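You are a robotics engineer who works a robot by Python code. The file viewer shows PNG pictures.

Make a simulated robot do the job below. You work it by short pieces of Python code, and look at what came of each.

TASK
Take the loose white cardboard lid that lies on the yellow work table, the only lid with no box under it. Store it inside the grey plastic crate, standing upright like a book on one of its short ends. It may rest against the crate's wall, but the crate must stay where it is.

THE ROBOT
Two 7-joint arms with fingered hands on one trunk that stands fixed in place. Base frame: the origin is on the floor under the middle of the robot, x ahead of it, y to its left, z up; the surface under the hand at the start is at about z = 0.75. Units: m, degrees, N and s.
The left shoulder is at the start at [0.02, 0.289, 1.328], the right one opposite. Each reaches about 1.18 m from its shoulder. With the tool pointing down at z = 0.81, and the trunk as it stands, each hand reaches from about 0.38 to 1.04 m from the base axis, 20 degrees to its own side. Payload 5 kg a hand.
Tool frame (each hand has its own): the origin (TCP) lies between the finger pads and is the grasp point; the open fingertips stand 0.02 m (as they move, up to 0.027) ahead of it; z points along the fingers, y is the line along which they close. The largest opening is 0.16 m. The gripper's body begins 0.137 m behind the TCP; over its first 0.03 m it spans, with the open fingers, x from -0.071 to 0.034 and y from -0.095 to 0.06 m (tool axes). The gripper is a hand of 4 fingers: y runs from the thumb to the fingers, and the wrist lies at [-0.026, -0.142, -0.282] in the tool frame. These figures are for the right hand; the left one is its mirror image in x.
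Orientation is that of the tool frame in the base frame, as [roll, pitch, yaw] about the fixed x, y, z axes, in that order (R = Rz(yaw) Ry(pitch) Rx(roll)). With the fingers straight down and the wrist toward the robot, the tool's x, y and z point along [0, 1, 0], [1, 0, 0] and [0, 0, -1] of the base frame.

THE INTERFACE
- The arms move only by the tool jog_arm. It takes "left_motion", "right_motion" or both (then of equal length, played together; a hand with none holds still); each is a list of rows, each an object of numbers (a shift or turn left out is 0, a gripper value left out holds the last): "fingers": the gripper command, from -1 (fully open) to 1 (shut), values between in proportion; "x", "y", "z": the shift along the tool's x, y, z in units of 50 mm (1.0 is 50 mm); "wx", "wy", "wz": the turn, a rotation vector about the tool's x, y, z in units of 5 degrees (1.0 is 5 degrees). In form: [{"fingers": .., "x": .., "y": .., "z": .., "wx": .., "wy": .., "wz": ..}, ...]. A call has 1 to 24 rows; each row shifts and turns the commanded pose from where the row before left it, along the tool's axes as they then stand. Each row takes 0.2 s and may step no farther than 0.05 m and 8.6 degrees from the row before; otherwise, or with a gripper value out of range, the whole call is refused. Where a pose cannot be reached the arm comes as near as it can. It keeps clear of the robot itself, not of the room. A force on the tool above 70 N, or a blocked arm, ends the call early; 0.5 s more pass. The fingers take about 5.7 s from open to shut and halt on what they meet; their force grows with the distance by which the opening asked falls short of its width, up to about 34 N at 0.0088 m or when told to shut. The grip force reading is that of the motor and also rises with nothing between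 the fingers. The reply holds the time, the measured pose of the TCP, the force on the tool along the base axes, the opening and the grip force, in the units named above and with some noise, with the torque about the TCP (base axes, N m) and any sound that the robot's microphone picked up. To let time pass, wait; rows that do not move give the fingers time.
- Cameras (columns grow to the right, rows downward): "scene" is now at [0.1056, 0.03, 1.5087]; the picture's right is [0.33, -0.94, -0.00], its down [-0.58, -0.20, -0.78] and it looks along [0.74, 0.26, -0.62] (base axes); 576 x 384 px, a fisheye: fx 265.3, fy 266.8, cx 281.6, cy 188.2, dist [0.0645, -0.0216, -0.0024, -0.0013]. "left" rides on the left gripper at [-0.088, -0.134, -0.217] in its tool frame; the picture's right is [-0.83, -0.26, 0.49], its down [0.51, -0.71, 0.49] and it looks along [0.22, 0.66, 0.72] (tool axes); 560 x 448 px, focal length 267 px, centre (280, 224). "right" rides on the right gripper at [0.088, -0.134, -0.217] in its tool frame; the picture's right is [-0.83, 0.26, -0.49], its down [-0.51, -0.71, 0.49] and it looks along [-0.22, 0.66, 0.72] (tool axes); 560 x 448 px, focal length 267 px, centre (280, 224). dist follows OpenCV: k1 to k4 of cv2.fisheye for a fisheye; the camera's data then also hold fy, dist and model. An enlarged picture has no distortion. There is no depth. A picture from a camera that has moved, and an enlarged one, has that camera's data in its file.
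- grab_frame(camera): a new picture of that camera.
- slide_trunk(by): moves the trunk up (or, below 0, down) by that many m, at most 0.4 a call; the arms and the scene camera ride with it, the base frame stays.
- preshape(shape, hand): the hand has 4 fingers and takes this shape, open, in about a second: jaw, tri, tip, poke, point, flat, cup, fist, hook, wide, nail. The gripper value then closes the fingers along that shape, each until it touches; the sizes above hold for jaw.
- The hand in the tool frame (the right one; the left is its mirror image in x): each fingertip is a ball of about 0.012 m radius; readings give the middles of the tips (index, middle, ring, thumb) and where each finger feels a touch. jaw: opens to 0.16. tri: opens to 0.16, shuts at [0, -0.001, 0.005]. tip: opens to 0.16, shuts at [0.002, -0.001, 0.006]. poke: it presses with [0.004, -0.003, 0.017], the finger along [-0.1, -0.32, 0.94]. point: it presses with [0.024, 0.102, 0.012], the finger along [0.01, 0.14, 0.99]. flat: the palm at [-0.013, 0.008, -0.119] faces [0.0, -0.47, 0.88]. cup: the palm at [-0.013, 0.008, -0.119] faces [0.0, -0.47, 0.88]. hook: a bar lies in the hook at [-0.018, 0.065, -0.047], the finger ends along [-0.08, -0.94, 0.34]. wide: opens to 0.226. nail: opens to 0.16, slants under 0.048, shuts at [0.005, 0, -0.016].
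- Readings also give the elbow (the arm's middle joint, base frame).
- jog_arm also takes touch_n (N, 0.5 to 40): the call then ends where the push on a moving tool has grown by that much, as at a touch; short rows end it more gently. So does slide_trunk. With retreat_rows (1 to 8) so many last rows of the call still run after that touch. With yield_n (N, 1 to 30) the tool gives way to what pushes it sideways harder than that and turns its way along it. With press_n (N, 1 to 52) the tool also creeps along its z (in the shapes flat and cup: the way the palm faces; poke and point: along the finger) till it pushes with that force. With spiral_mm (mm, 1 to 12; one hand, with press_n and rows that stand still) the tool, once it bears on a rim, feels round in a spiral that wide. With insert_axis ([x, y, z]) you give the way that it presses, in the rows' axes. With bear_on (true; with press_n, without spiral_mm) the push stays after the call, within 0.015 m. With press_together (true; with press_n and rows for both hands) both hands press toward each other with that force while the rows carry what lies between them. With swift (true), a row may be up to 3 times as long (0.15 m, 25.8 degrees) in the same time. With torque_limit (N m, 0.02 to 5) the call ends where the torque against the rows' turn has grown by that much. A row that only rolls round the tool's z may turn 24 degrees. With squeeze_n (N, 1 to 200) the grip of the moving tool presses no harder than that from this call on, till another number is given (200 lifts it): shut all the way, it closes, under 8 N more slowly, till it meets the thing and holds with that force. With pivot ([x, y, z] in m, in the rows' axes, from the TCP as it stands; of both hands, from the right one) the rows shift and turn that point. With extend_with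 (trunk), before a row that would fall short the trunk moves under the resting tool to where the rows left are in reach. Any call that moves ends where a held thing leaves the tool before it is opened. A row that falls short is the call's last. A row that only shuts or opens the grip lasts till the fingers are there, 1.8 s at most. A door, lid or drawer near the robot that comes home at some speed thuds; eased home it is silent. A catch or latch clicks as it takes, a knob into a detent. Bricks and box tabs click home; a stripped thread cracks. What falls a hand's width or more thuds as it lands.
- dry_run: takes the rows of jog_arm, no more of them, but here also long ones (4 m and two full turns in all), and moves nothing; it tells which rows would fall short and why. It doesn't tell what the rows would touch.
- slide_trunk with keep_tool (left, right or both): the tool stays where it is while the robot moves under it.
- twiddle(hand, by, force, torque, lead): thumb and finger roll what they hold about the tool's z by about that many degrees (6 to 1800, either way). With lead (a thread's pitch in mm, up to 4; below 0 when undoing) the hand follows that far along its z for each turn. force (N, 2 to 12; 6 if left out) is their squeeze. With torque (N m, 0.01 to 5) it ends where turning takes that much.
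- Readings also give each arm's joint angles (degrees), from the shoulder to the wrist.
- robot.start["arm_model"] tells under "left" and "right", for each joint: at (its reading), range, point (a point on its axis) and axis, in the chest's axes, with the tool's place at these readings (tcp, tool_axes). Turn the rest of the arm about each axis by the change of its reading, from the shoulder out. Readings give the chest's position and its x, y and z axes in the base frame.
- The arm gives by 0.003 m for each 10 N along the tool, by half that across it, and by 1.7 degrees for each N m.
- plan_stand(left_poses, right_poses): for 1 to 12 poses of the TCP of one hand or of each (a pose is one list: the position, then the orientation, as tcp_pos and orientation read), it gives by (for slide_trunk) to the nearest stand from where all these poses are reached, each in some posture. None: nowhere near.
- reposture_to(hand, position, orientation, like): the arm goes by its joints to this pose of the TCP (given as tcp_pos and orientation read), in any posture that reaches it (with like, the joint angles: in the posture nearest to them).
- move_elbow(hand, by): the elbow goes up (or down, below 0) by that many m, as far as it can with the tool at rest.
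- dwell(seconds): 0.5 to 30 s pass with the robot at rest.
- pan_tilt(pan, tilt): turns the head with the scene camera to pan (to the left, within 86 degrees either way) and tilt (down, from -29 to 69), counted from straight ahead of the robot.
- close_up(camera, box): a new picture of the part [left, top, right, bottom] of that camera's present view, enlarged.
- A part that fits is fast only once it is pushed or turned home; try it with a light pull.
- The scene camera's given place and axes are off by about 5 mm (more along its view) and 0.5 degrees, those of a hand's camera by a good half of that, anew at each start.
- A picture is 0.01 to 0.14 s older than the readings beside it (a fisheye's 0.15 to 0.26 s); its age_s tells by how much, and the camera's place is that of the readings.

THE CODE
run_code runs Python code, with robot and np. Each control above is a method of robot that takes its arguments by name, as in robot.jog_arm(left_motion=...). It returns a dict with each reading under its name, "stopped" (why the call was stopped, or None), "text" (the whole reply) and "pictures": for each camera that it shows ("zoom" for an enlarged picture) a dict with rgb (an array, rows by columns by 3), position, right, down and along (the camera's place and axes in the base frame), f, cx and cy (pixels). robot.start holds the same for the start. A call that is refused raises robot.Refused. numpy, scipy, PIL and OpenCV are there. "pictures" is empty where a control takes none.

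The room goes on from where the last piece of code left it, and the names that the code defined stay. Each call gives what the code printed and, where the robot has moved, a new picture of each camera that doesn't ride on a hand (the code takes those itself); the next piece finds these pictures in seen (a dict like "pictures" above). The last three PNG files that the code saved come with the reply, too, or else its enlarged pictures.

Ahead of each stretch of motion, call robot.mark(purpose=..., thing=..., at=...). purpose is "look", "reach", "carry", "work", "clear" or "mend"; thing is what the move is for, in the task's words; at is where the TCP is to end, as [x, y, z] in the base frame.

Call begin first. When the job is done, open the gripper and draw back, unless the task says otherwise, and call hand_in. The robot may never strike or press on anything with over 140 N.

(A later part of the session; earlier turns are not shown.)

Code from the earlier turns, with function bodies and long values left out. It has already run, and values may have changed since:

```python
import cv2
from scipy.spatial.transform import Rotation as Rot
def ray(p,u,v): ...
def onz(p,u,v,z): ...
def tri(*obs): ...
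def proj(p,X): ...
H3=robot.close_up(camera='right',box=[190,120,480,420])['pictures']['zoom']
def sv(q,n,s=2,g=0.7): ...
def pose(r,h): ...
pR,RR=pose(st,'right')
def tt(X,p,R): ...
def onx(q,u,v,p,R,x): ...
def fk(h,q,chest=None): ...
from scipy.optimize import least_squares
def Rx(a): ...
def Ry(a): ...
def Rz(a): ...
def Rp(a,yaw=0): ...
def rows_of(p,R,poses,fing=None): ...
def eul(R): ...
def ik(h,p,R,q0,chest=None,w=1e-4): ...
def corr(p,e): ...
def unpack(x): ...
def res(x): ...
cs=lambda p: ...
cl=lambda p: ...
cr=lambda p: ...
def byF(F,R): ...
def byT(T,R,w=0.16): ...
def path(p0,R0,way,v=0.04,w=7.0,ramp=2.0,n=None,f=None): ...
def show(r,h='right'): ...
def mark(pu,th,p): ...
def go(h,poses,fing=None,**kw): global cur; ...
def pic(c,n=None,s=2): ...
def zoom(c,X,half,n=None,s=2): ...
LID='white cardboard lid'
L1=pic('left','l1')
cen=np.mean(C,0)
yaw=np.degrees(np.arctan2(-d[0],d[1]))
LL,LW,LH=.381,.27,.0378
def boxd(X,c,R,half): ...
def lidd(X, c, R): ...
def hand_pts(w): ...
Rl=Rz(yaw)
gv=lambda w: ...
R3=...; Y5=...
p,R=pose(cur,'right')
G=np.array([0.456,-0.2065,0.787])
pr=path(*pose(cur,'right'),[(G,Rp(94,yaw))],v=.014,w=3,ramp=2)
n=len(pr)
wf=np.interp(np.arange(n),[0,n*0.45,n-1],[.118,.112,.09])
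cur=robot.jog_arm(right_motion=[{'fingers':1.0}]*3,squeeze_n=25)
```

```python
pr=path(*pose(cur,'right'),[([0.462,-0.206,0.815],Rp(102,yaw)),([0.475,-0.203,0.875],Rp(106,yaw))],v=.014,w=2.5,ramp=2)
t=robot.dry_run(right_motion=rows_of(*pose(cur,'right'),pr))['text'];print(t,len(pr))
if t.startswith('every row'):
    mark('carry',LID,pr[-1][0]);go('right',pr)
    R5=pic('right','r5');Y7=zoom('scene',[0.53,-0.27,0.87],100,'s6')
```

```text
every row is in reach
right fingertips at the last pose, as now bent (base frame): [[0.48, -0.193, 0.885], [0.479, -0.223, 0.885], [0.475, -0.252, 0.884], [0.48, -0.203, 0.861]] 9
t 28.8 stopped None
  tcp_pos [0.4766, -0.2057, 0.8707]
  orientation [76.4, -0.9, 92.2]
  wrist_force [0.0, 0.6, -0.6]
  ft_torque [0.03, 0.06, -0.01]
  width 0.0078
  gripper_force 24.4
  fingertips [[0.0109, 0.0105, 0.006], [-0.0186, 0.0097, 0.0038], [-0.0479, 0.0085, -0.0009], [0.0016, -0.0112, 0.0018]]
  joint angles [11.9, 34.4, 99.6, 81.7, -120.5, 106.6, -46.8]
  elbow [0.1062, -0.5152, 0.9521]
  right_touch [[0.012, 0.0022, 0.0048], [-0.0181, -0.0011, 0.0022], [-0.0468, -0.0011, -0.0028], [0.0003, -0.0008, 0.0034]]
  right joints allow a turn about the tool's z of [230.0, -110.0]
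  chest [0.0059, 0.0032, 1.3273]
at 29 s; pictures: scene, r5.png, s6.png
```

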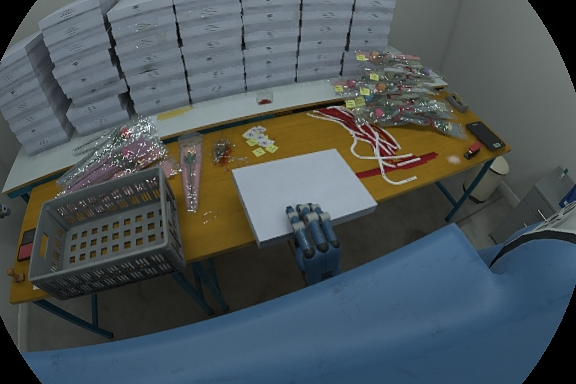

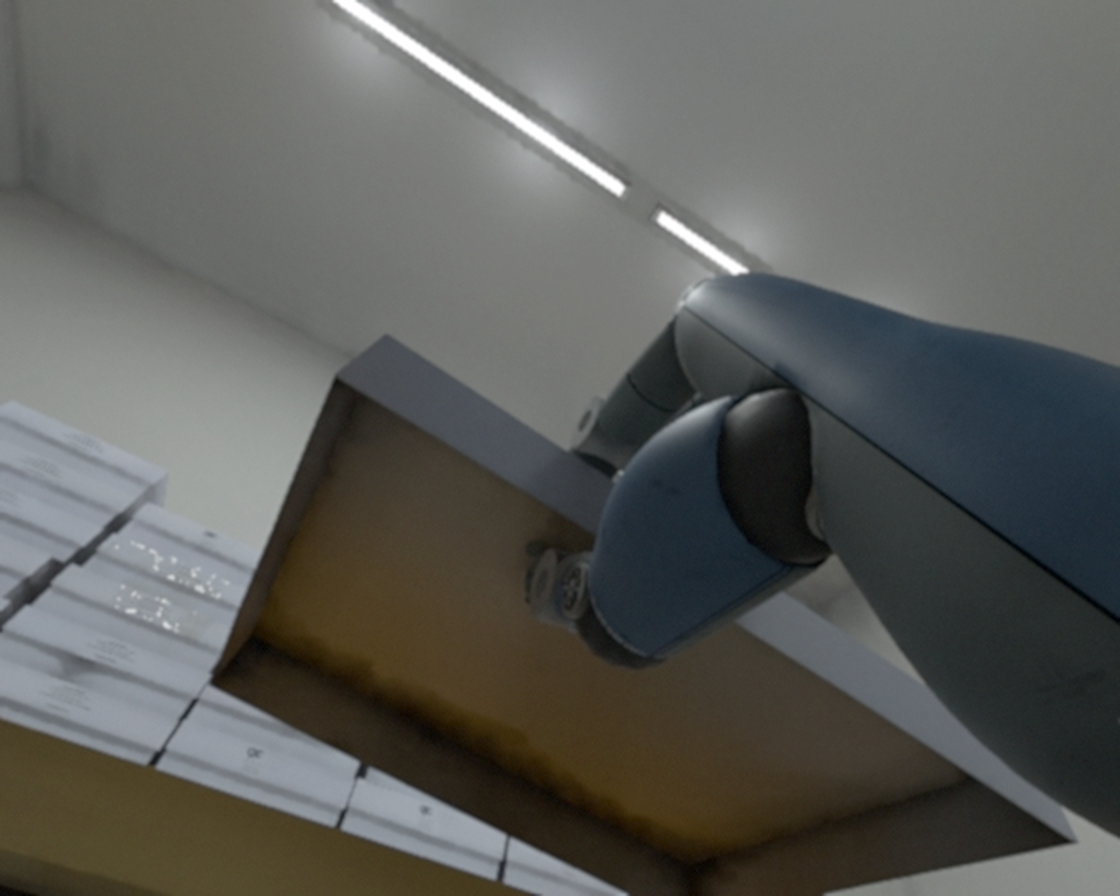

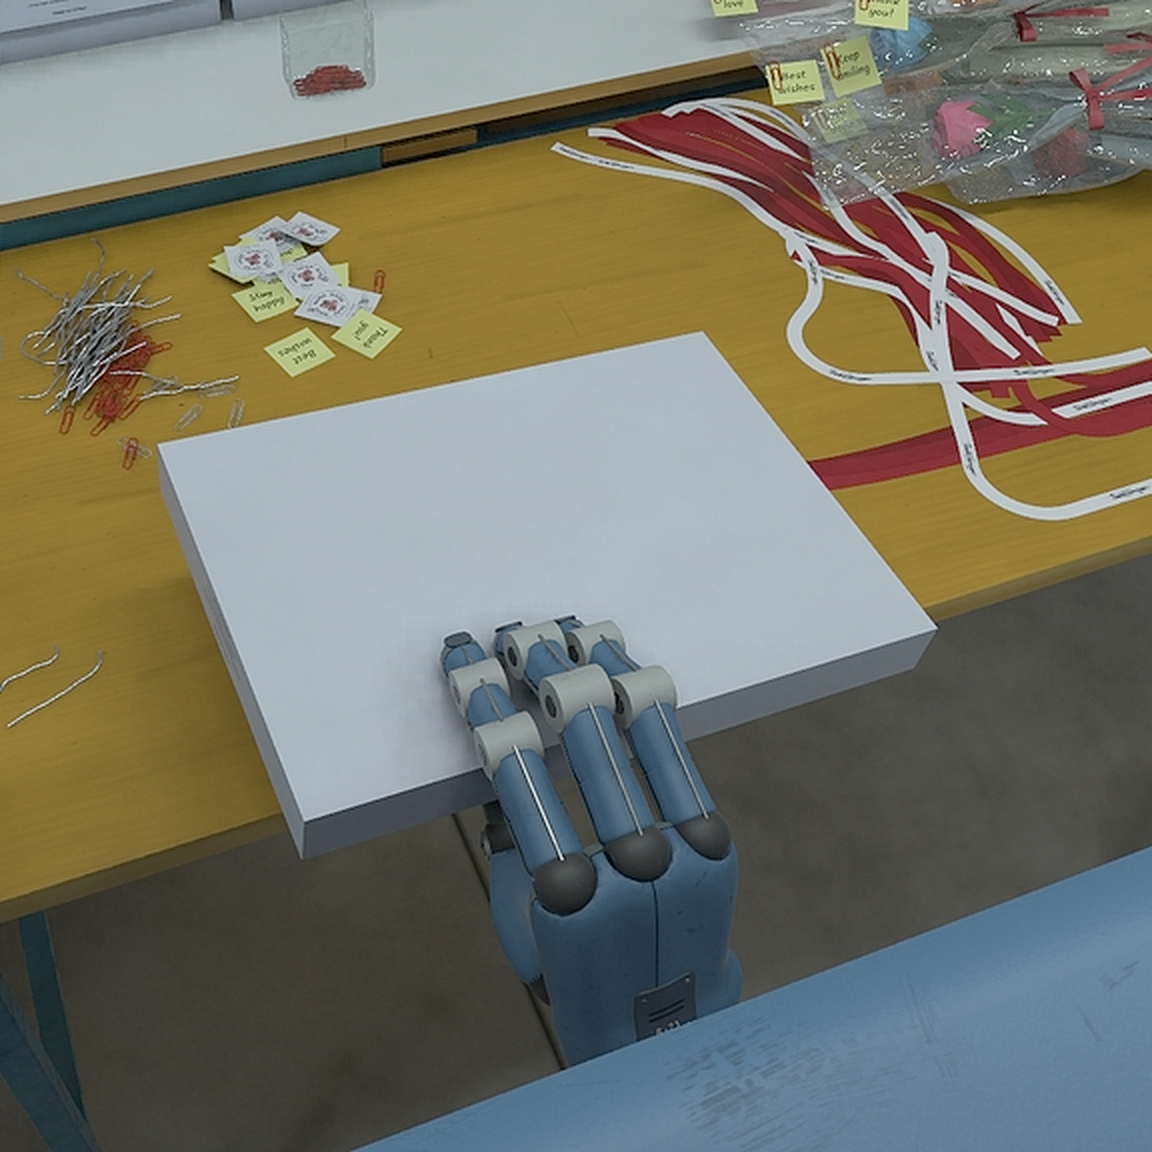

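```python
def corner(n): return np.array([LW/2*(1 if n[0]=='F' else -1),LL/2*(1 if n[1]=='L' else -1),0 if n[2]=='t' else -LH])
def fitlid(obs,c0,R0):
    def f(x):
        R=Rot.from_rotvec(x[3:]).as_matrix()@R0
        return np.concatenate([(proj(q,x[:3]+R@corner(n))[0]-[u/2,v/2])/q['f']*500 for q,u,v,n in obs])
    s=least_squares(f,np.r_[c0,0,0,0]);print('res',s.fun.round(1))
    return s.x[:3],Rot.from_rotvec(s.x[3:]).as_matrix()@R0
a,b=cs(Y7),cr(R5)
c1,Rl1=fitlid([(a,158,444,'FLt'),(a,702,331,'FRt'),(a,937,627,'NRt'),(a,302,820,'NLt'),(a,302,859,'NLb'),(a,915,668,'NRb'),(b,387,334,'NLt'),(b,335,376,'NLb'),(b,210,682,'FLb'),(b,1077,842,'NRb')],cen+[0,0,.09],Rl)
p,R=pose(cur,'right');ct=R.T@(c1-p);Rt=R.T@Rl1
print(c1,eul(Rl1),ct,Rt)
# lid upright: its x (depth) -> +y, its y (length) -> +z, its z (top) -> +x
Lup=np.array([[0,1,0],[0,0,1],[1,0,0.]]).T
def tool_for(B,Rlid):  # B: middle of the plate's bottom edge
    c=np.array(B)+Rlid@[0,LL/2,0];R=Rlid@Rt.T;return (c-R@ct,R)
names=[a+b+c for a in'FN' for b in'LR' for c in'tb']
w_carry=[(np.array([0.55,-0.18,0.98]),Rz(10)@Rx(27)@Rt.T),(np.array([0.65,-0.14,1.13]),Rz(32)@Rx(65)@Rt.T),(np.array([0.69,-0.05,1.22]),Rz(58)@Rx(87)@Rt.T),tool_for([0.70,0.2,0.975],Rz(-8)@Lup),tool_for([0.695,0.335,0.965],Lup),tool_for([0.70,0.35,0.89],Ry(1)@Lup),tool_for([0.718,0.35,0.795],Ry(3)@Lup)]
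pr=path(p,R,w_carry,v=.036,w=6.5,ramp=3);print(len(pr))
for pp,RRr in pr:
    X=np.array([pp+RRr@(ct+Rt@corner(n)) for n in names])
    pts=np.array([pp+RRr@(ct+Rt@[a*LW/2,b*LL/2,c]) for a in np.linspace(-1,1,15) for b in np.linspace(-1,1,20) for c in(0,-LH)])
    walls=[([.612,.139,.837],[.155,.008,.087]),([.612,.6,.837],[.155,.008,.087]),([.463,.37,.837],[.008,.24,.087]),([.761,.37,.837],[.008,.24,.087])]
    print(pp,'low %.3f ymax %.3f xmin %.3f crate %.3f'%(X[:,2].min(),X[:,1].max(),X[:,0].min(),min(boxd(x,np.array(c),np.eye(3),h) for x in pts for c,h in walls)))
sub=pr[1::2]+([pr[-1]] if len(pr)%2 else [])
print(robot.dry_run(right_motion=rows_of(p,R,sub))['text'])
```

```text
res [ 0.6  0.2  0.2  0.3 -0.5  0.7  1.9  0.4  0.9 -0.1 -1.2 -0.1 -0.8  0.3  0.1 -0.7  0.7  0.4 -0.5 -0.1]
[ 0.5598 -0.2734  0.8663] [5.43698537669173, -0.8173375831261438, 1.9174689841888455] [-0.0709 -0.0222  0.0775] [[-0.0047  0.9969 -0.079 ]
 [-0.2212  0.076   0.9723]
 [ 0.9752  0.0221  0.2201]]
33
[ 0.4798 -0.2046  0.8755] low 0.810 ymax -0.073 xmin 0.421 crate 0.204
[ 0.4895 -0.2013  0.8899] low 0.813 ymax -0.065 xmin 0.429 crate 0.196
[ 0.5056 -0.1958  0.9138] low 0.817 ymax -0.053 xmin 0.441 crate 0.184
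[ 0.5249 -0.1891  0.9425] low 0.823 ymax -0.039 xmin 0.456 crate 0.171
[ 0.5438 -0.1823  0.9707] low 0.827 ymax -0.025 xmin 0.471 crate 0.169
[ 0.5612 -0.176   0.9966] low 0.831 ymax -0.013 xmin 0.484 crate 0.176
[ 0.5782 -0.1707  1.0208] low 0.836 ymax -0.003 xmin 0.496 crate 0.192
[ 0.5944 -0.1658  1.0438] low 0.841 ymax 0.006 xmin 0.509 crate 0.211
[ 0.6098 -0.1609  1.0657] low 0.847 ymax 0.015 xmin 0.521 crate 0.223
[ 0.6239 -0.1557  1.0864] low 0.855 ymax 0.023 xmin 0.534 crate 0.226
[ 0.6365 -0.1496  1.1062] low 0.864 ymax 0.032 xmin 0.545 crate 0.221
[ 0.6474 -0.1423  1.125 ] low 0.875 ymax 0.043 xmin 0.557 crate 0.208
[ 0.6569 -0.133   1.1436] low 0.887 ymax 0.055 xmin 0.568 crate 0.187
[ 0.6667 -0.1208  1.1633] low 0.902 ymax 0.070 xmin 0.581 crate 0.158
[ 0.6759 -0.1055  1.1827] low 0.919 ymax 0.089 xmin 0.595 crate 0.123
[ 0.6837 -0.0873  1.2003] low 0.936 ymax 0.111 xmin 0.608 crate 0.081
[ 0.6888 -0.0661  1.2142] low 0.950 ymax 0.136 xmin 0.619 crate 0.045
[ 0.69   -0.0412  1.2219] low 0.960 ymax 0.166 xmin 0.627 crate 0.036
[ 0.6895 -0.0077  1.2274] low 0.966 ymax 0.205 xmin 0.632 crate 0.042
[0.6888 0.0273 1.2314] low 0.970 ymax 0.244 xmin 0.636 crate 0.047
[0.6882 0.0625 1.2342] low 0.973 ymax 0.281 xmin 0.639 crate 0.049
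[0.6878 0.0977 1.2358] low 0.975 ymax 0.317 xmin 0.642 crate 0.051
[0.6877 0.1329 1.2361] low 0.975 ymax 0.352 xmin 0.645 crate 0.051
[0.6885 0.1681 1.2352] low 0.974 ymax 0.386 xmin 0.648 crate 0.050
[0.6898 0.2033 1.2334] low 0.972 ymax 0.421 xmin 0.651 crate 0.048
[0.692  0.2383 1.2299] low 0.969 ymax 0.455 xmin 0.654 crate 0.058
[0.6963 0.2618 1.2095] low 0.948 ymax 0.478 xmin 0.658 crate 0.062
[0.7001 0.2677 1.175 ] low 0.914 ymax 0.484 xmin 0.660 crate 0.055
[0.7055 0.2692 1.1402] low 0.879 ymax 0.485 xmin 0.663 crate 0.051
[0.7139 0.2692 1.106 ] low 0.845 ymax 0.485 xmin 0.668 crate 0.044
[0.7227 0.2692 1.078 ] low 0.817 ymax 0.485 xmin 0.674 crate 0.036
[0.7285 0.2692 1.0613] low 0.800 ymax 0.485 xmin 0.679 crate 0.030
[0.7306 0.2692 1.0558] low 0.795 ymax 0.485 xmin 0.680 crate 0.029
every row is in reach
right fingertips at the last pose, as now bent (base frame): [[0.743, 0.275, 1.066], [0.742, 0.273, 1.036], [0.741, 0.269, 1.007], [0.721, 0.276, 1.055]]
at 29 s; pictures: scene
```

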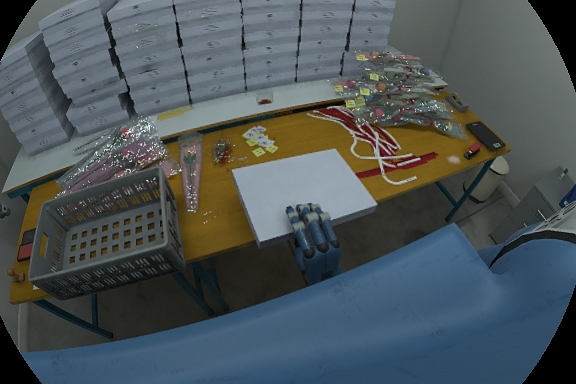

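```python
w_carry=[(np.array([0.55,-0.18,0.985]),Rz(10)@Rx(27)@Rt.T),(np.array([0.65,-0.145,1.14]),Rz(32)@Rx(65)@Rt.T),(np.array([0.69,-0.06,1.225]),Rz(58)@Rx(87)@Rt.T),tool_for([0.70,0.2,0.975],Rz(-8)@Lup),tool_for([0.695,0.345,0.955],Lup)]
pr=path(*pose(cur,'right'),w_carry,v=.04,w=7,ramp=2,n=24)
rows=rows_of(*pose(cur,'right'),pr)
print(max(np.linalg.norm([r['x'],r['y'],r['z']]) for r in rows)*.05,max(np.linalg.norm([r['wx'],r['wy'],r['wz']]) for r in rows)*5)
t=robot.dry_run(right_motion=rows)['text'];print(t)
if t.startswith('every row'):
    mark('carry',LID,pr[-1][0]);go('right',pr);print(pr[-1][0],eul(pr[-1][1]))
    R6=pic('right','r6');Y8=zoom('scene',[0.68,0.33,1.03],110,'s7');L2=pic('left','l2')
```

```text
0.04183490010490413 7.320107348350655
every row is in reach
right fingertips at the last pose, as now bent (base frame): [[0.705, 0.27, 1.227], [0.706, 0.268, 1.197], [0.706, 0.264, 1.168], [0.684, 0.271, 1.215]]
t 34.2 stopped None
  tcp_pos [0.6929, 0.2657, 1.214]
  orientation [78.7, -85.2, 178.5]
  wrist_force [-0.8, -0.4, -0.7]
  ft_torque [-0.04, -0.02, -0.02]
  width 0.0032
  gripper_force 24.7
  fingertips [[0.0098, 0.0053, 0.0049], [-0.0177, 0.0066, 0.0042], [-0.0472, 0.0069, -0.0025], [-0.002, -0.0158, 0.0046]]
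  joint angles [51.7, 13.9, 112.7, 105.0, -17.7, 39.3, -27.7]
  elbow [0.3748, -0.367, 1.0653]
  right_touch [[0.01, -0.0029, 0.004], [-0.0178, -0.0027, 0.0022], [-0.0472, -0.0027, -0.0031], [-0.0018, -0.0059, 0.0048]]
  right joints allow a turn about the tool's z of [350.0, -30.0]
  chest [0.0063, 0.0051, 1.3269]
[0.6939 0.2642 1.2161] [73.82478562341669, -85.45896814655873, -176.5924303448811]
at 34 s; pictures: scene, r6.png, s7.png, l2.png
```

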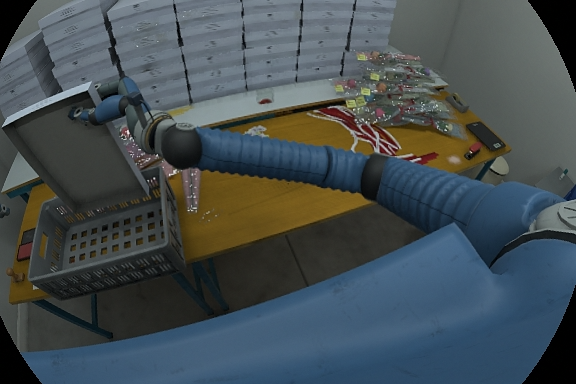

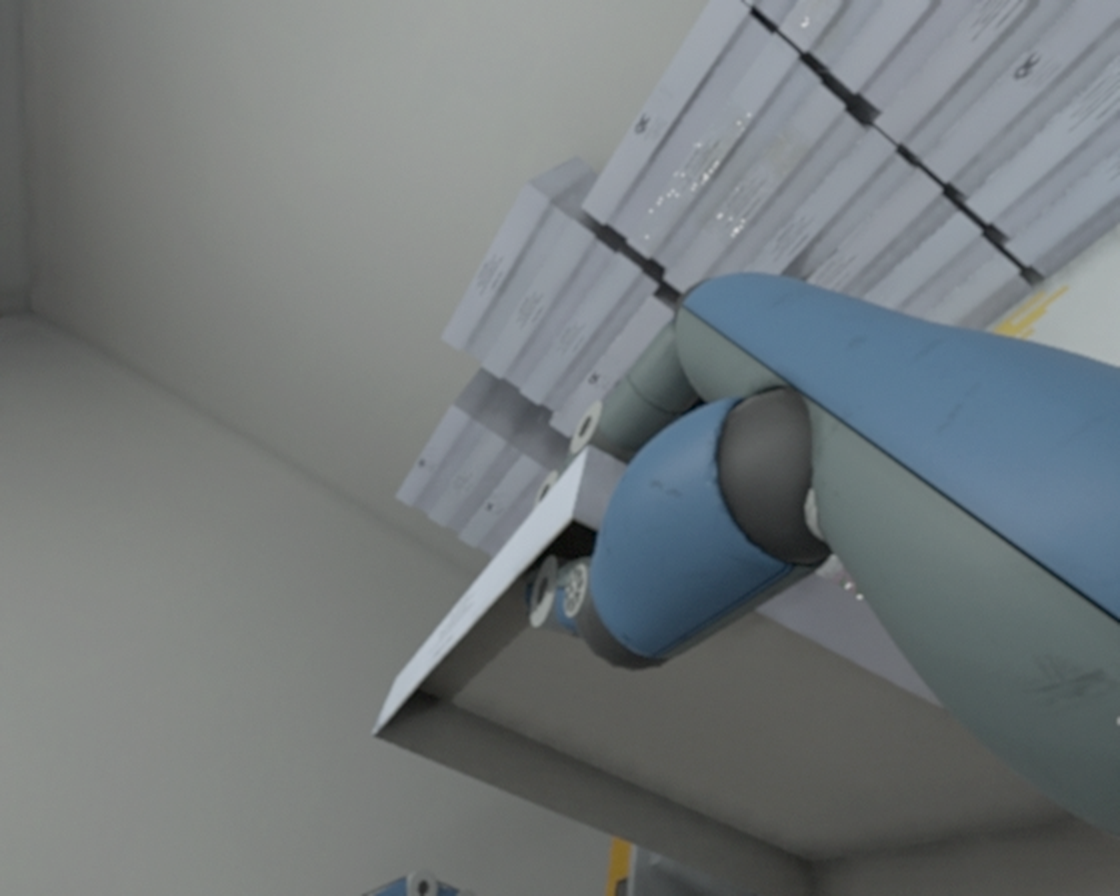

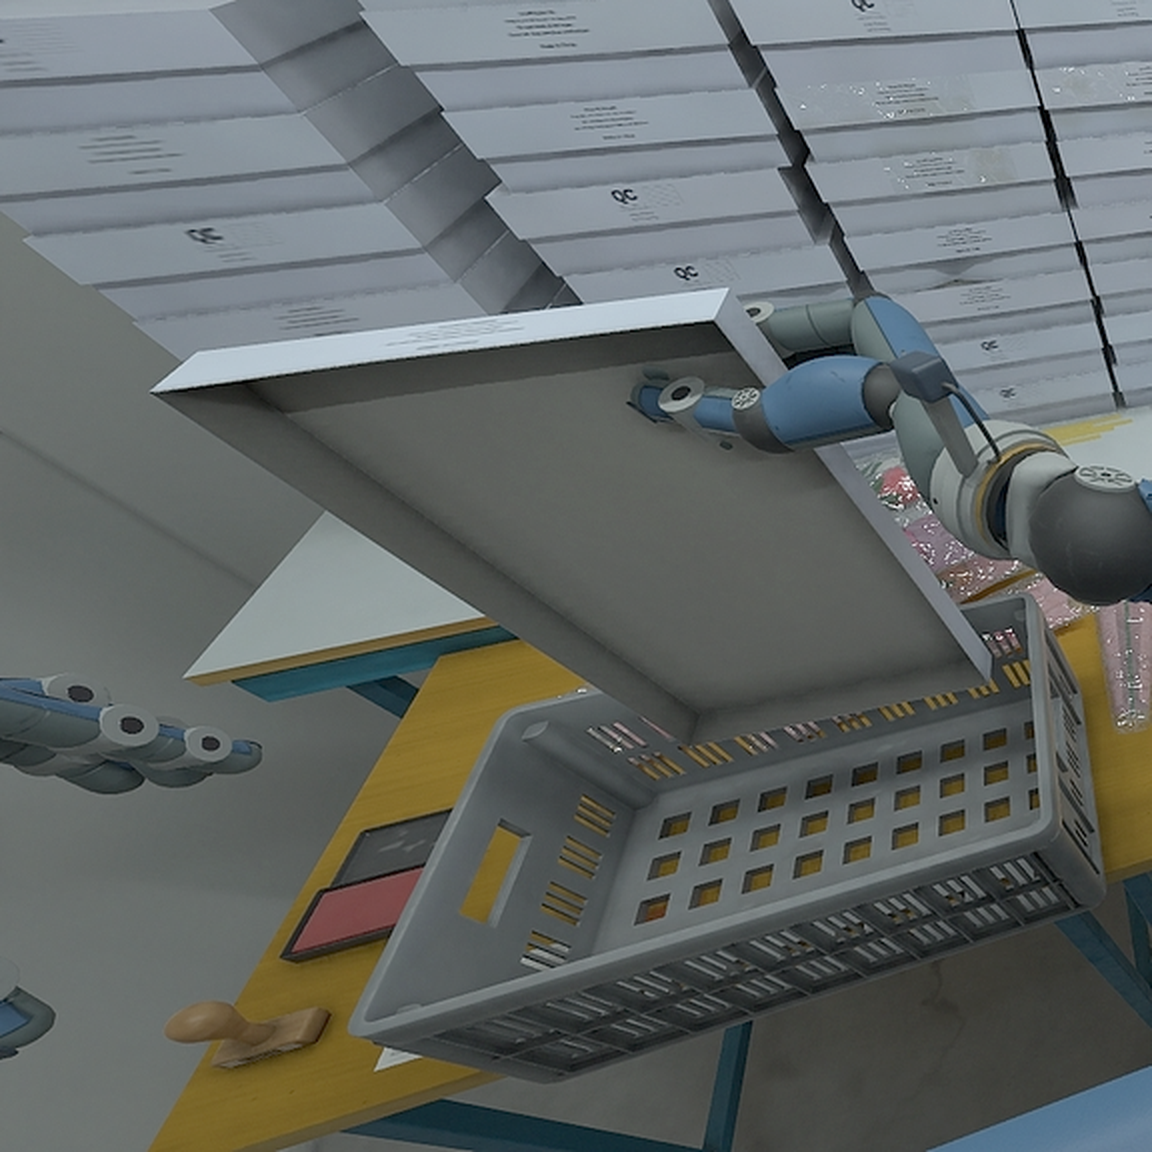

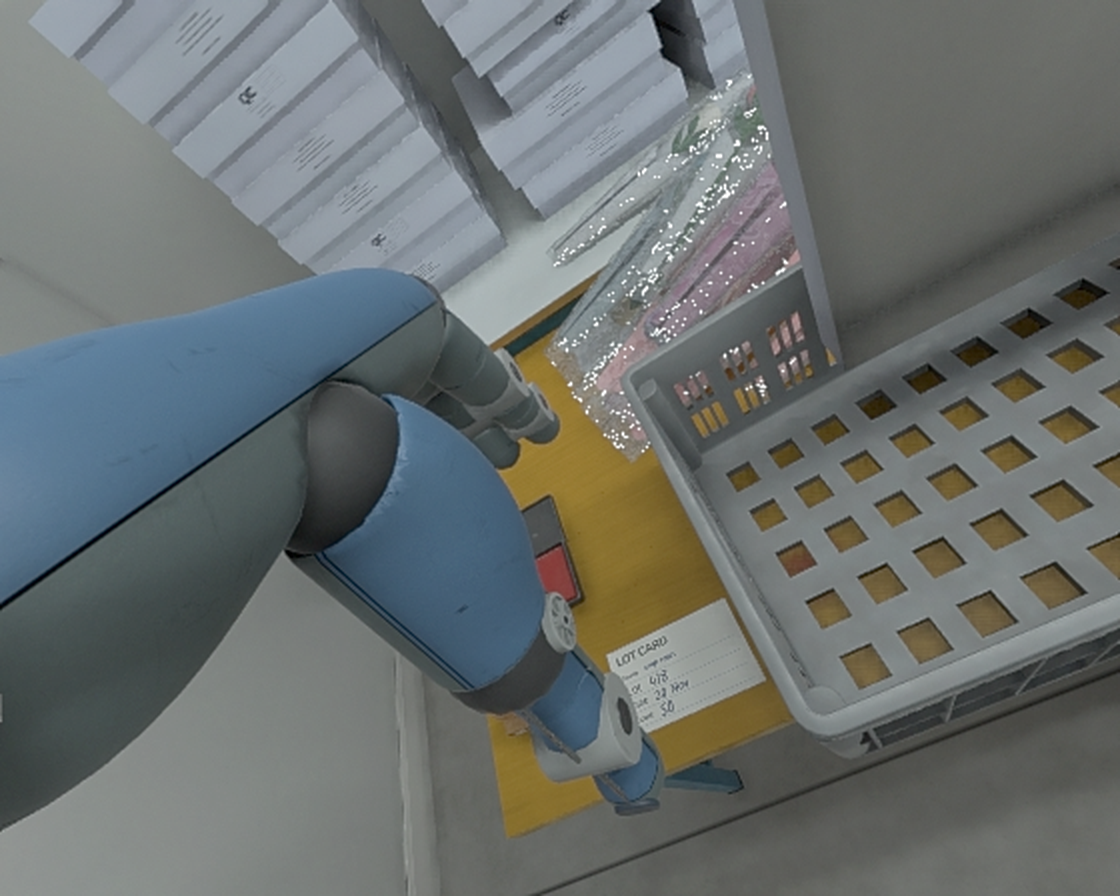

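```python
a,b,c=cs(Y8),cr(R6),cl(L2)
p,R=pose(cur,'right')
c2,Rl2=fitlid([(a,150,392,'FLb'),(a,199,351,'FLt'),(a,729,288,'NLt'),(a,715,320,'NLb'),(a,990,684,'NRb'),(a,992,657,'NRt'),(a,690,747,'FRb'),(b,589,446,'NLt'),(b,573,517,'NLb'),(b,372,735,'FLb'),(b,396,678,'FLt'),(c,843,371,'FRb')],p+R@ct,R@Rt)
ct2=R.T@(c2-p);Rt2=R.T@Rl2
print(c2,np.degrees(Rot.from_matrix(Rl2@Lup.T).as_rotvec()),ct2,Rt2,'tcp in lid',-Rt2.T@ct2,'before',-Rt.T@ct)
for n in names:print(n,c2+Rl2@corner(n))
g=lambda q:cv2.cvtColor(q['rgb'],cv2.COLOR_RGB2GRAY).astype(np.float32)
print('crate shift px',cv2.phaseCorrelate(g(L1)[230:350,390:550],g(L2)[230:350,390:550]),'card',cv2.phaseCorrelate(g(L1)[300:360,320:370],g(L2)[300:360,320:370]))
print(cur['text'])
R7=pic('right');print('lid shift in hand since',cv2.phaseCorrelate(g(R6)[200:400,170:290],g(R7)[200:400,170:290]))
W1=zoom('left',[0.74,0.53,0.86],70,'w1');W2=zoom('scene',[0.74,0.53,0.86],35,'w2');W3=zoom('scene',p,35,'w3')
```

```text
res [ 27.6  25.1  20.5  27.8   7.7  20.9  10.   19.1  -2.9   4.7  -4.4   4.3   1.6  10.9 -23.2  -7.3 -24.5 -22.1 -21.6 -11.6 -20.2  -5.6 -33.   12.3]
[0.7163 0.3442 1.0561] [-0.8423 -2.5308 -1.4591] [-0.1592 -0.0076  0.0791] [[-0.014   0.9991 -0.0394]
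 [-0.1975  0.0359  0.9797]
 [ 0.9802  0.0215  0.1968]] tcp in lid [-0.0813  0.1576 -0.0144] before [-0.0808  0.0706 -0.0011]
FLt [0.7114 0.482  1.2444]
FLb [0.6737 0.483  1.2428]
FRt [0.7282 0.4762 0.8639]
FRb [0.6904 0.4772 0.8622]
NLt [0.7045 0.2121 1.2483]
NLb [0.6667 0.2131 1.2466]
NRt [0.7212 0.2063 0.8677]
NRb [0.6835 0.2073 0.866 ]
crate shift px ((-0.30728349707662517, 0.10532263315280943), 1.0140138006210326) card ((-0.12997467222793446, 0.1738796357203718), 0.9941187826792399)
time: 34.2
left_tcp_pos: [0.5561, 0.6594, 1.0314]
left_orientation: [-179.9, 0.0, 89.9]
left_wrist_force: [0.0, 0.1, 0.3]
left_ft_torque: [0.02, 0.03, 0.02]
left_width: 0.1597
left_gripper_force: 0.0
left_shape: jaw
left_fingertips: [[-0.0116, 0.0913, 0.0047], [0.0189, 0.0927, 0.0059], [0.0479, 0.0929, -0.0008], [-0.0004, -0.0925, 0.0025]]
left_joint angles: [167.9, 47.2, -29.2, 110.2, -25.0, -6.6, -28.8]
left_elbow: [0.1143, 0.6308, 1.6049]
right_tcp_pos: [0.6929, 0.2657, 1.214]
right_orientation: [78.7, -85.2, 178.5]
right_wrist_force: [-0.8, -0.4, -0.7]
right_ft_torque: [-0.04, -0.02, -0.02]
right_width: 0.0032
right_gripper_force: 24.7
right_shape: jaw
right_fingertips: [[0.0098, 0.0053, 0.0049], [-0.0177, 0.0066, 0.0042], [-0.0472, 0.0069, -0.0025], [-0.002, -0.0158, 0.0046]]
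right_touch: [[0.01, -0.0029, 0.004], [-0.0178, -0.0027, 0.0022], [-0.0472, -0.0027, -0.0031], [-0.0018, -0.0059, 0.0048]]
right_joint angles: [51.7, 13.9, 112.7, 105.0, -17.7, 39.3, -27.7]
right_elbow: [0.3748, -0.367, 1.0653]
right joints allow a turn about the tool's z of: [350.0, -30.0]
trunk travel left (down, up): [-0.33, 0.36]
chest position: [0.0063, 0.0051, 1.3269]
chest axes: [[1.0, 0.0, -0.0064], [0.0, 1.0, -0.004], [0.0064, 0.004, 1.0]]
head pan, tilt: [-20.1, 49.9]
lid shift in hand since ((-0.02203887633118029, -0.00647292646917208), 0.9881828525861104)
at 34 s; pictures: w1.png, w2.png, w3.png
```

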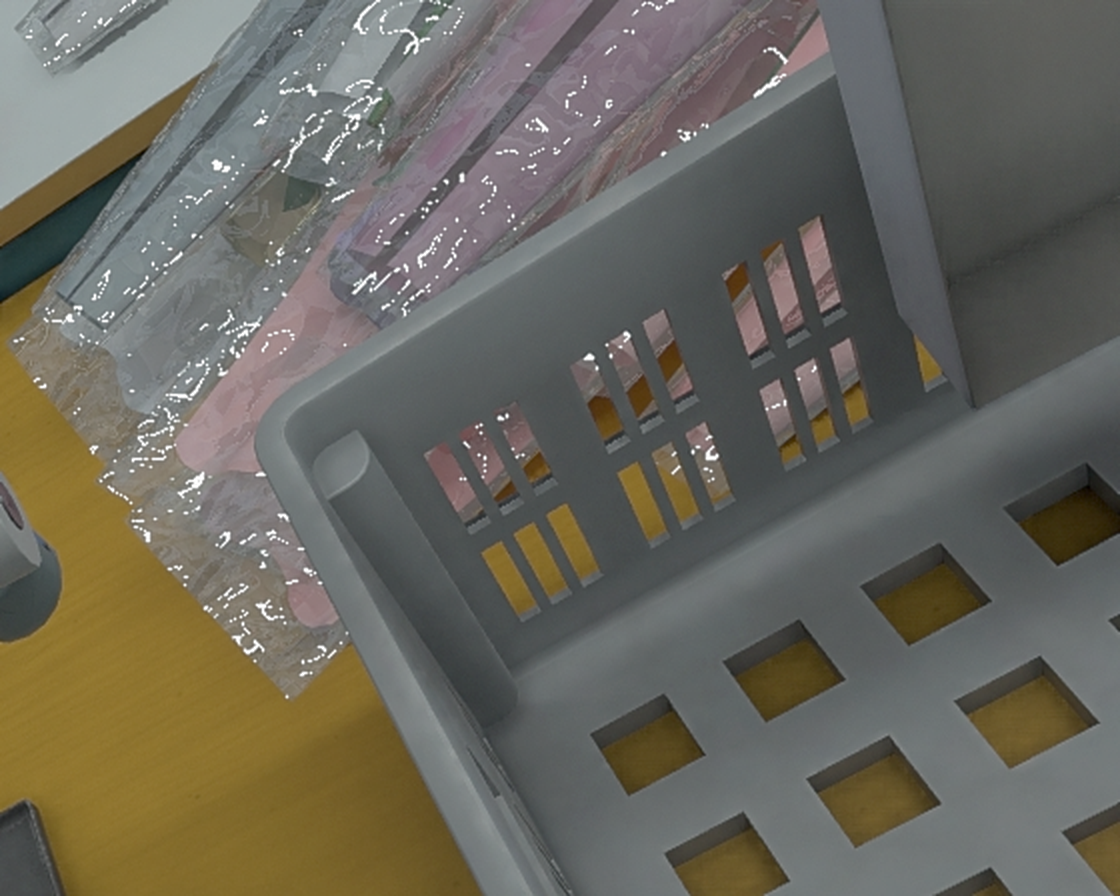

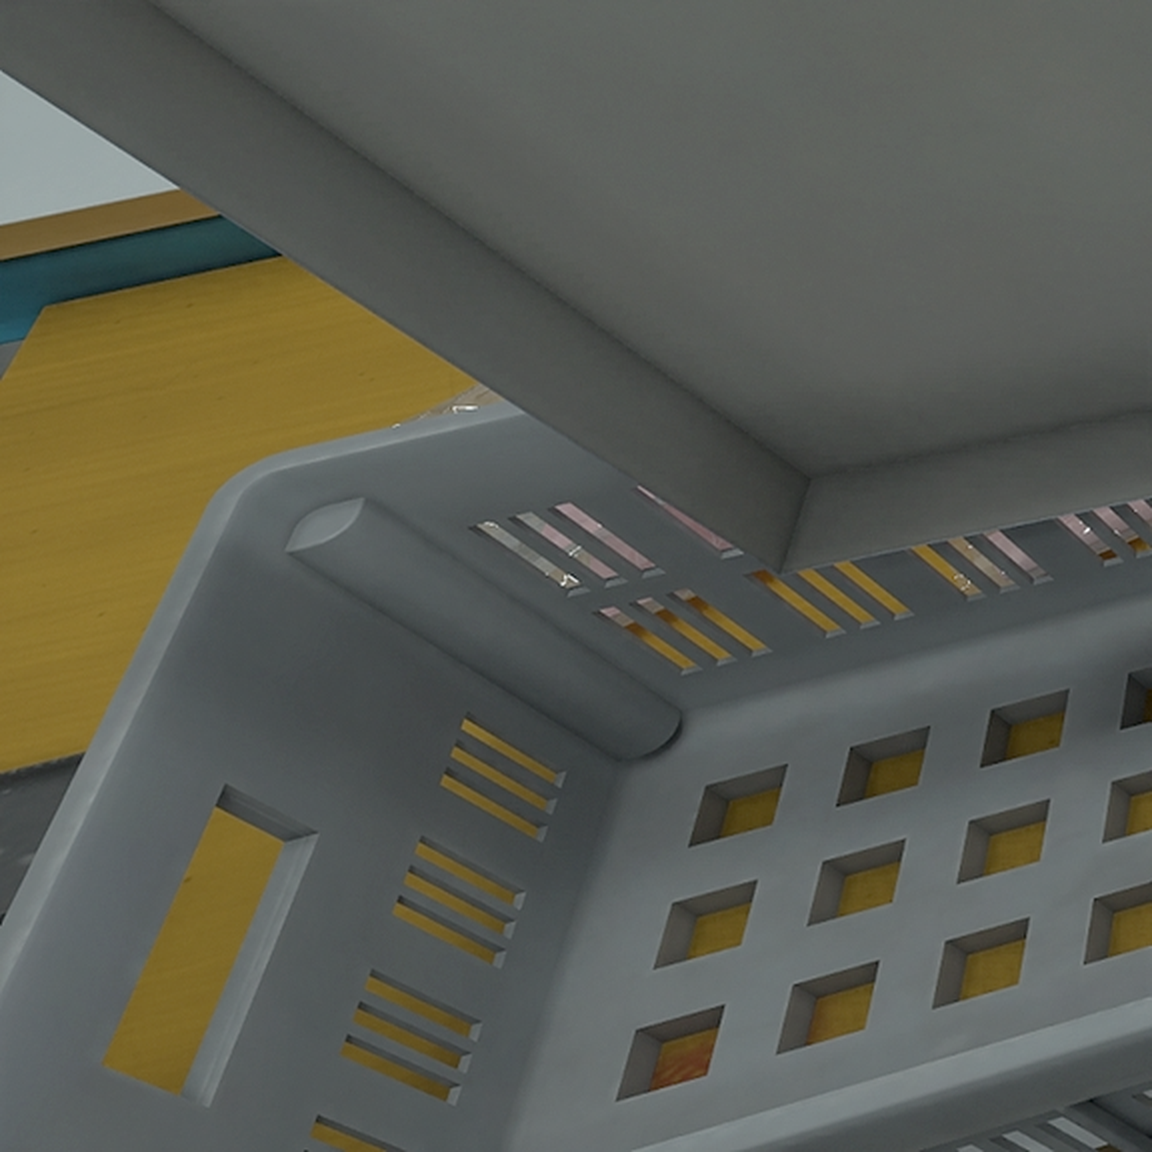

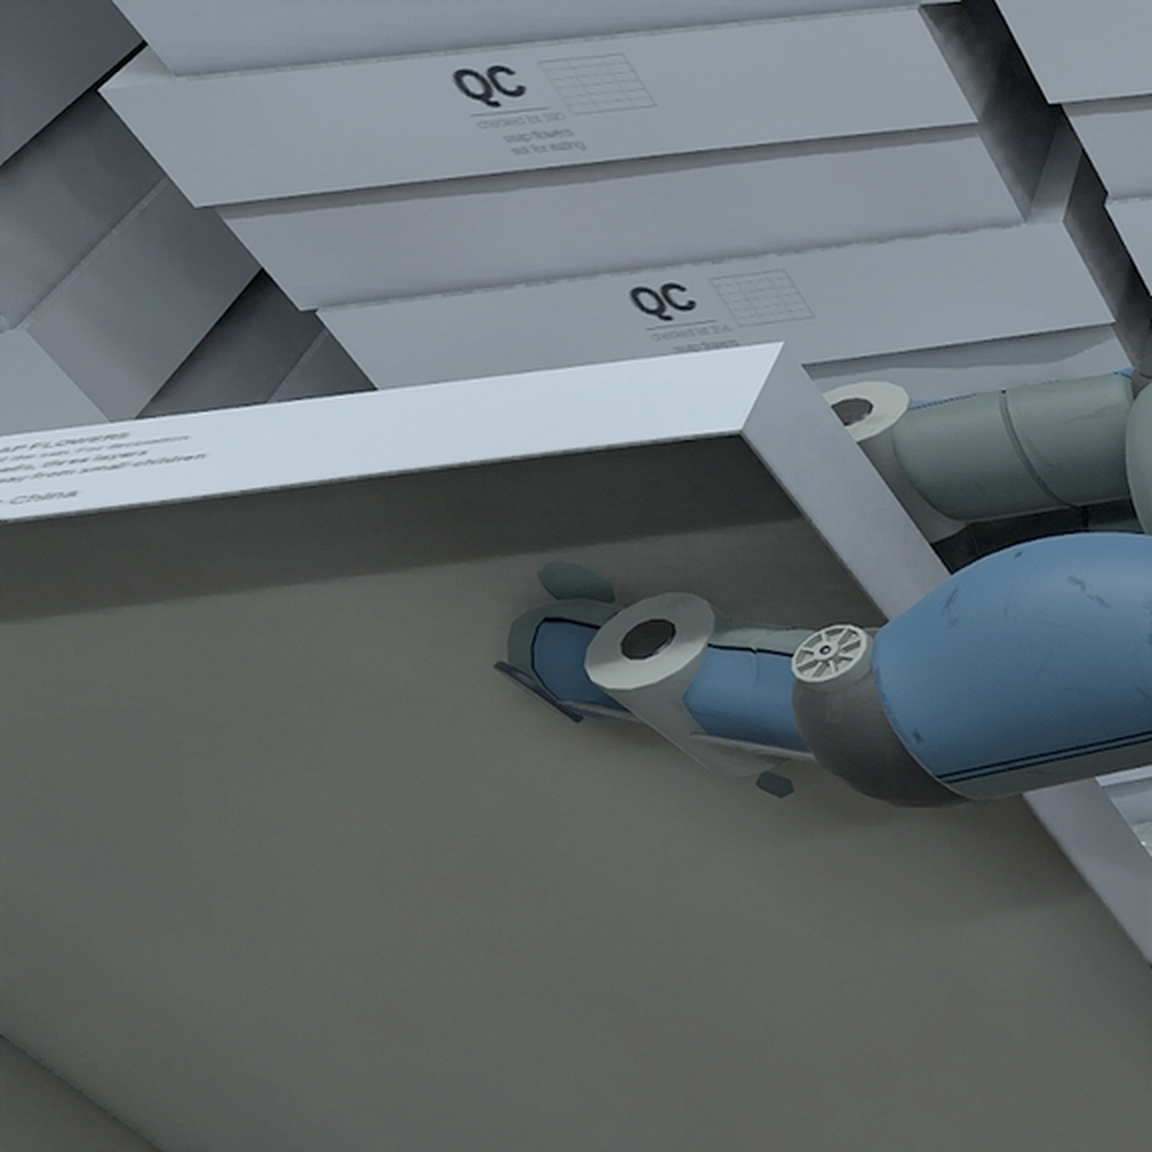

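```python
a,b,c=cs(Y8),cr(R6),cl(L2)
T={}
T['NLt']=tri((a,729/2,288/2),(b,589/2,446/2));T['NLb']=tri((a,715/2,320/2),(b,573/2,517/2))
T['FLb']=tri((a,150/2,392/2),(b,372/2,735/2));T['FLt']=tri((a,199/2,351/2),(b,396/2,678/2))
T['FRb']=tri((a,690/2,747/2),(c,843/2,371/2));T['FRb2']=tri((cs(W2),781/2,574/2),(cl(W1),973/2,408/2))
T['FRinner']=tri((cs(W2),808/2,479/2),(b,815/2,863/2))
T['NLt2']=tri((cs(W3),784/2,342/2),(b,589/2,446/2))
T['ip']=tri((cs(W3),649/2,638/2),(b,543/2,590/2));T['mcp']=tri((cs(W3),826/2,650/2),(b,575/2,590/2))
for k,v in T.items():print(k,v,R.T@(v[0]-p))
print({k:v for k,v in Y8.items() if k!='rgb'},Y8['rgb'].shape)
print(LL,LW,LH)
c3,Rl3=fitlid([(a,150,392,'FLb'),(a,199,351,'FLt'),(a,729,288,'NLt'),(a,715,320,'NLb'),(a,990,684,'NRb'),(a,992,657,'NRt'),(a,690,747,'FRb')],c2,Rl2);print(c3,np.degrees(Rot.from_matrix(Rl3@Lup.T).as_rotvec()))
```

```text
NLt (array([0.758 , 0.2343, 1.2363]), [0.0126, 0.0126]) [ 0.0167  0.0721 -0.0159]
NLb (array([0.6798, 0.2201, 1.2435]), [0.0149, 0.0149]) [ 0.0304 -0.0003 -0.0469]
FLb (array([0.6858, 0.4957, 1.2403]), [0.0187, 0.0187]) [ 0.0273 -0.0557  0.2232]
FLt (array([0.7291, 0.4942, 1.2431]), [0.0182, 0.0182]) [ 0.0264 -0.0131  0.2313]
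FRb (array([0.6733, 0.4574, 0.8917]), [0.0074, 0.0074]) [-0.3191 -0.0879  0.1773]
FRb2 (array([0.6718, 0.4568, 0.8931]), [0.008, 0.008]) [-0.3176 -0.0891  0.1764]
FRinner (array([0.7176, 0.4391, 0.8837]), [0.0212, 0.0212]) [-0.3308 -0.0415  0.1691]
NLt2 (array([0.7575, 0.2338, 1.2366]), [0.0128, 0.0128]) [ 0.0171  0.0717 -0.0165]
ip (array([0.6596, 0.2514, 1.2244]), [0.0025, 0.0025]) [ 0.0131 -0.0284 -0.0211]
mcp (array([0.6269, 0.2069, 1.2306]), [0.0027, 0.0027]) [ 0.0219 -0.0498 -0.0717]
{'position': array([ 0.0941, -0.0213,  1.4905]), 'right': array([-0.3434, -0.9392,  0.006 ]), 'down': array([-0.723 ,  0.2602, -0.64  ]), 'along': array([ 0.5995, -0.2241, -0.7684]), 'f': 371.6, 'cx': 694.7, 'cy': 329.4, 'age_s': 0.21} (576, 576, 3)
0.381 0.27 0.0378
res [ 0.9 -1.1 -1.   0.8  0.4  0.4 -0.5 -0.   0.3  0.6 -0.1 -0.8  0.1  0.2]
[0.7019 0.3283 1.0834] [-1.1447 -3.24   -4.6656]
at 34 s; pictures: none, as the robot has not moved
```

```python
R7=pic('right');V1=robot.close_up(camera='right',box=[170,200,450,448])['pictures']['zoom'];sv(V1,'v1')
V2=robot.close_up(camera='left',box=[350,0,560,200])['pictures']['zoom'];sv(V2,'v2')
c4,Rl4=fitlid([(b,589,446,'NLt'),(b,573,517,'NLb'),(b,372,735,'FLb'),(b,396,678,'FLt'),(cl(W1),973,408,'FRb'),(cl(W1),897,314,'FRt')],c2,Rl2)
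ct4=R.T@(c4-p);Rt4=R.T@Rl4
print(c4,np.degrees(Rot.from_matrix(Rl4@Lup.T).as_rotvec()),'tcp in lid',-Rt4.T@ct4)
for n in names:print(n,c4+Rl4@corner(n))
print('wall slots',tri((cs(W2),470/2,526/2),(cl(W1),423/2,452/2)),tri((cs(W2),574/2,503/2),(cl(W1),516/2,400/2)),tri((cs(W2),682/2,675/2),(cl(W1),523/2,622/2)),tri((cs(W2),773/2,651/2),(cl(W1),602/2,576/2)))
print('floor',tri((cs(W2),787/2,764/2),(cl(W1),666/2,694/2)),tri((cs(W2),1069/2,689/2),(cl(W1),941/2,543/2)),tri((cs(W2),1059/2,747/2),(cl(W1),992/2,601/2)))
print('post top',tri((cs(W2),362/2,498/2),(cl(W1),358/2,431/2)))
def onX(q,u,v,x):
    o,d=ray(q,u/2,v/2);return o+d*(x-o[0])/d[0]
for x in (.75,.755):print(x,'rim',onX(cl(W1),640,195,x),onX(cl(W1),830,77,x),onX(cs(W2),450,432,x),'foot',onX(cl(W1),760,525,x),onX(cs(W2),900,656,x))
```

```text
res [ 0.5  0.4 -0.3 -0.3 -0.2 -0.9  0.1  1.1 -0.1  0.5  0.2 -0.8]
[0.7056 0.3181 1.0468] [-2.7683 -3.9786 -4.8017] tcp in lid [-0.0608  0.1647  0.0036]
FLt [0.7043 0.4622 1.2305]
FLb [0.6667 0.4653 1.2278]
FRt [0.7299 0.4427 0.8509]
FRb [0.6924 0.4458 0.8482]
NLt [0.6813 0.1934 1.2428]
NLb [0.6437 0.1965 1.2401]
NRt [0.7069 0.174  0.8631]
NRb [0.6693 0.1771 0.8604]
wall slots (array([0.7491, 0.5679, 0.8814]), [0.0009, 0.0009]) (array([0.749 , 0.5393, 0.8804]), [0.0012, 0.0012]) (array([0.7476, 0.5677, 0.7885]), [0.0009, 0.0009]) (array([0.7484, 0.5397, 0.7879]), [0.001, 0.001])
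floor (array([0.713 , 0.5421, 0.7661]), [0.001, 0.001]) (array([0.7136, 0.4515, 0.7651]), [0.001, 0.001]) (array([0.6884, 0.4516, 0.7649]), [0.0008, 0.0008])
post top (array([0.7472, 0.5799, 0.9052]), [0.0013, 0.0013])
0.75 rim [0.75   0.4899 0.9202] [0.75   0.4383 0.9201] [0.75   0.5447 0.9229] foot [0.75   0.4892 0.7653] [0.75   0.5112 0.7677]
0.755 rim [0.755  0.4886 0.9152] [0.755  0.4362 0.9151] [0.755  0.549  0.9186] foot [0.755  0.4879 0.7579] [0.755  0.5153 0.7622]
at 34 s; pictures: v1.png, v2.png
```

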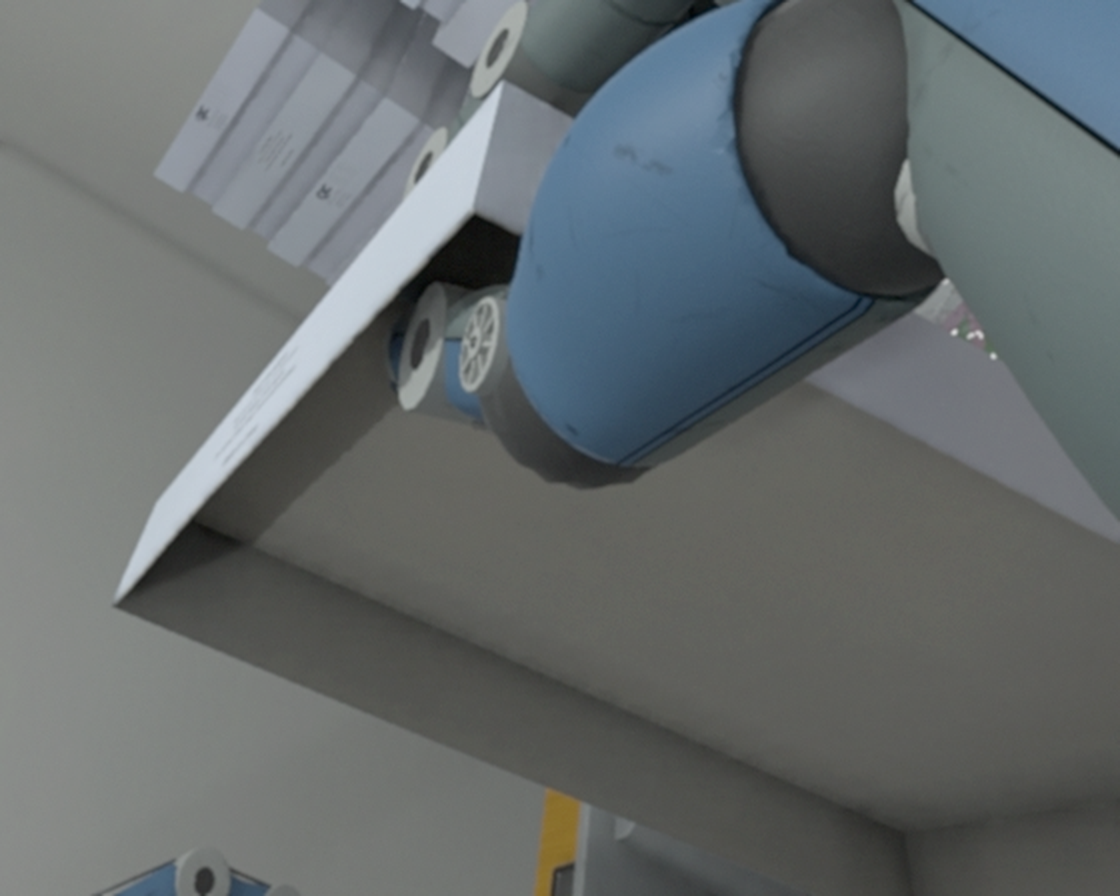

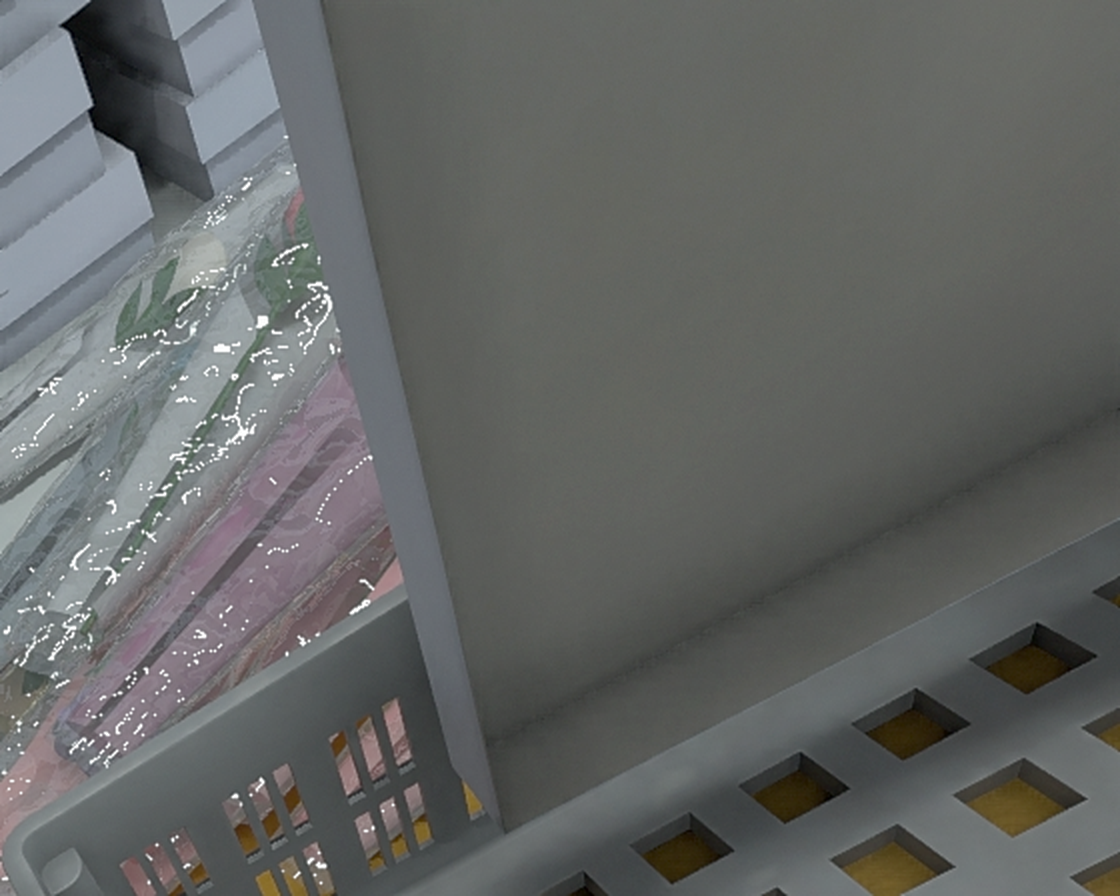

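```python
cur=robot.dwell(seconds=0.5);show(cur)
R8=pic('right','r8');Y9=zoom('scene',[0.68,0.33,1.03],110,'s9');L3=pic('left','l3')
```

```text
t 34.7 stopped None
  tcp_pos [0.6927, 0.2665, 1.2132]
  orientation [81.0, -85.2, 176.3]
  wrist_force [-0.5, -1.6, 0.1]
  ft_torque [-0.04, 0.02, 0.03]
  width 0.0015
  gripper_force 24.9
  fingertips [[0.0099, 0.0066, 0.0054], [-0.0186, 0.0083, 0.0035], [-0.0483, 0.0083, -0.0021], [-0.0019, -0.0153, 0.0042]]
  joint angles [51.8, 13.8, 112.6, 105.0, -17.6, 39.5, -27.8]
  elbow [0.3748, -0.367, 1.0653]
  left_mean force [-0.25, -0.06, -0.5]
  right_mean force [-0.07, 0.52, -0.77]
  right_touch [[0.01, -0.0017, 0.0037], [-0.0179, -0.0028, 0.0023], [-0.0462, -0.0021, -0.0036], [-0.0021, -0.0057, 0.005]]
  chest [0.0063, 0.0053, 1.3269]
at 35 s; pictures: scene, r8.png, s9.png, l3.png
```

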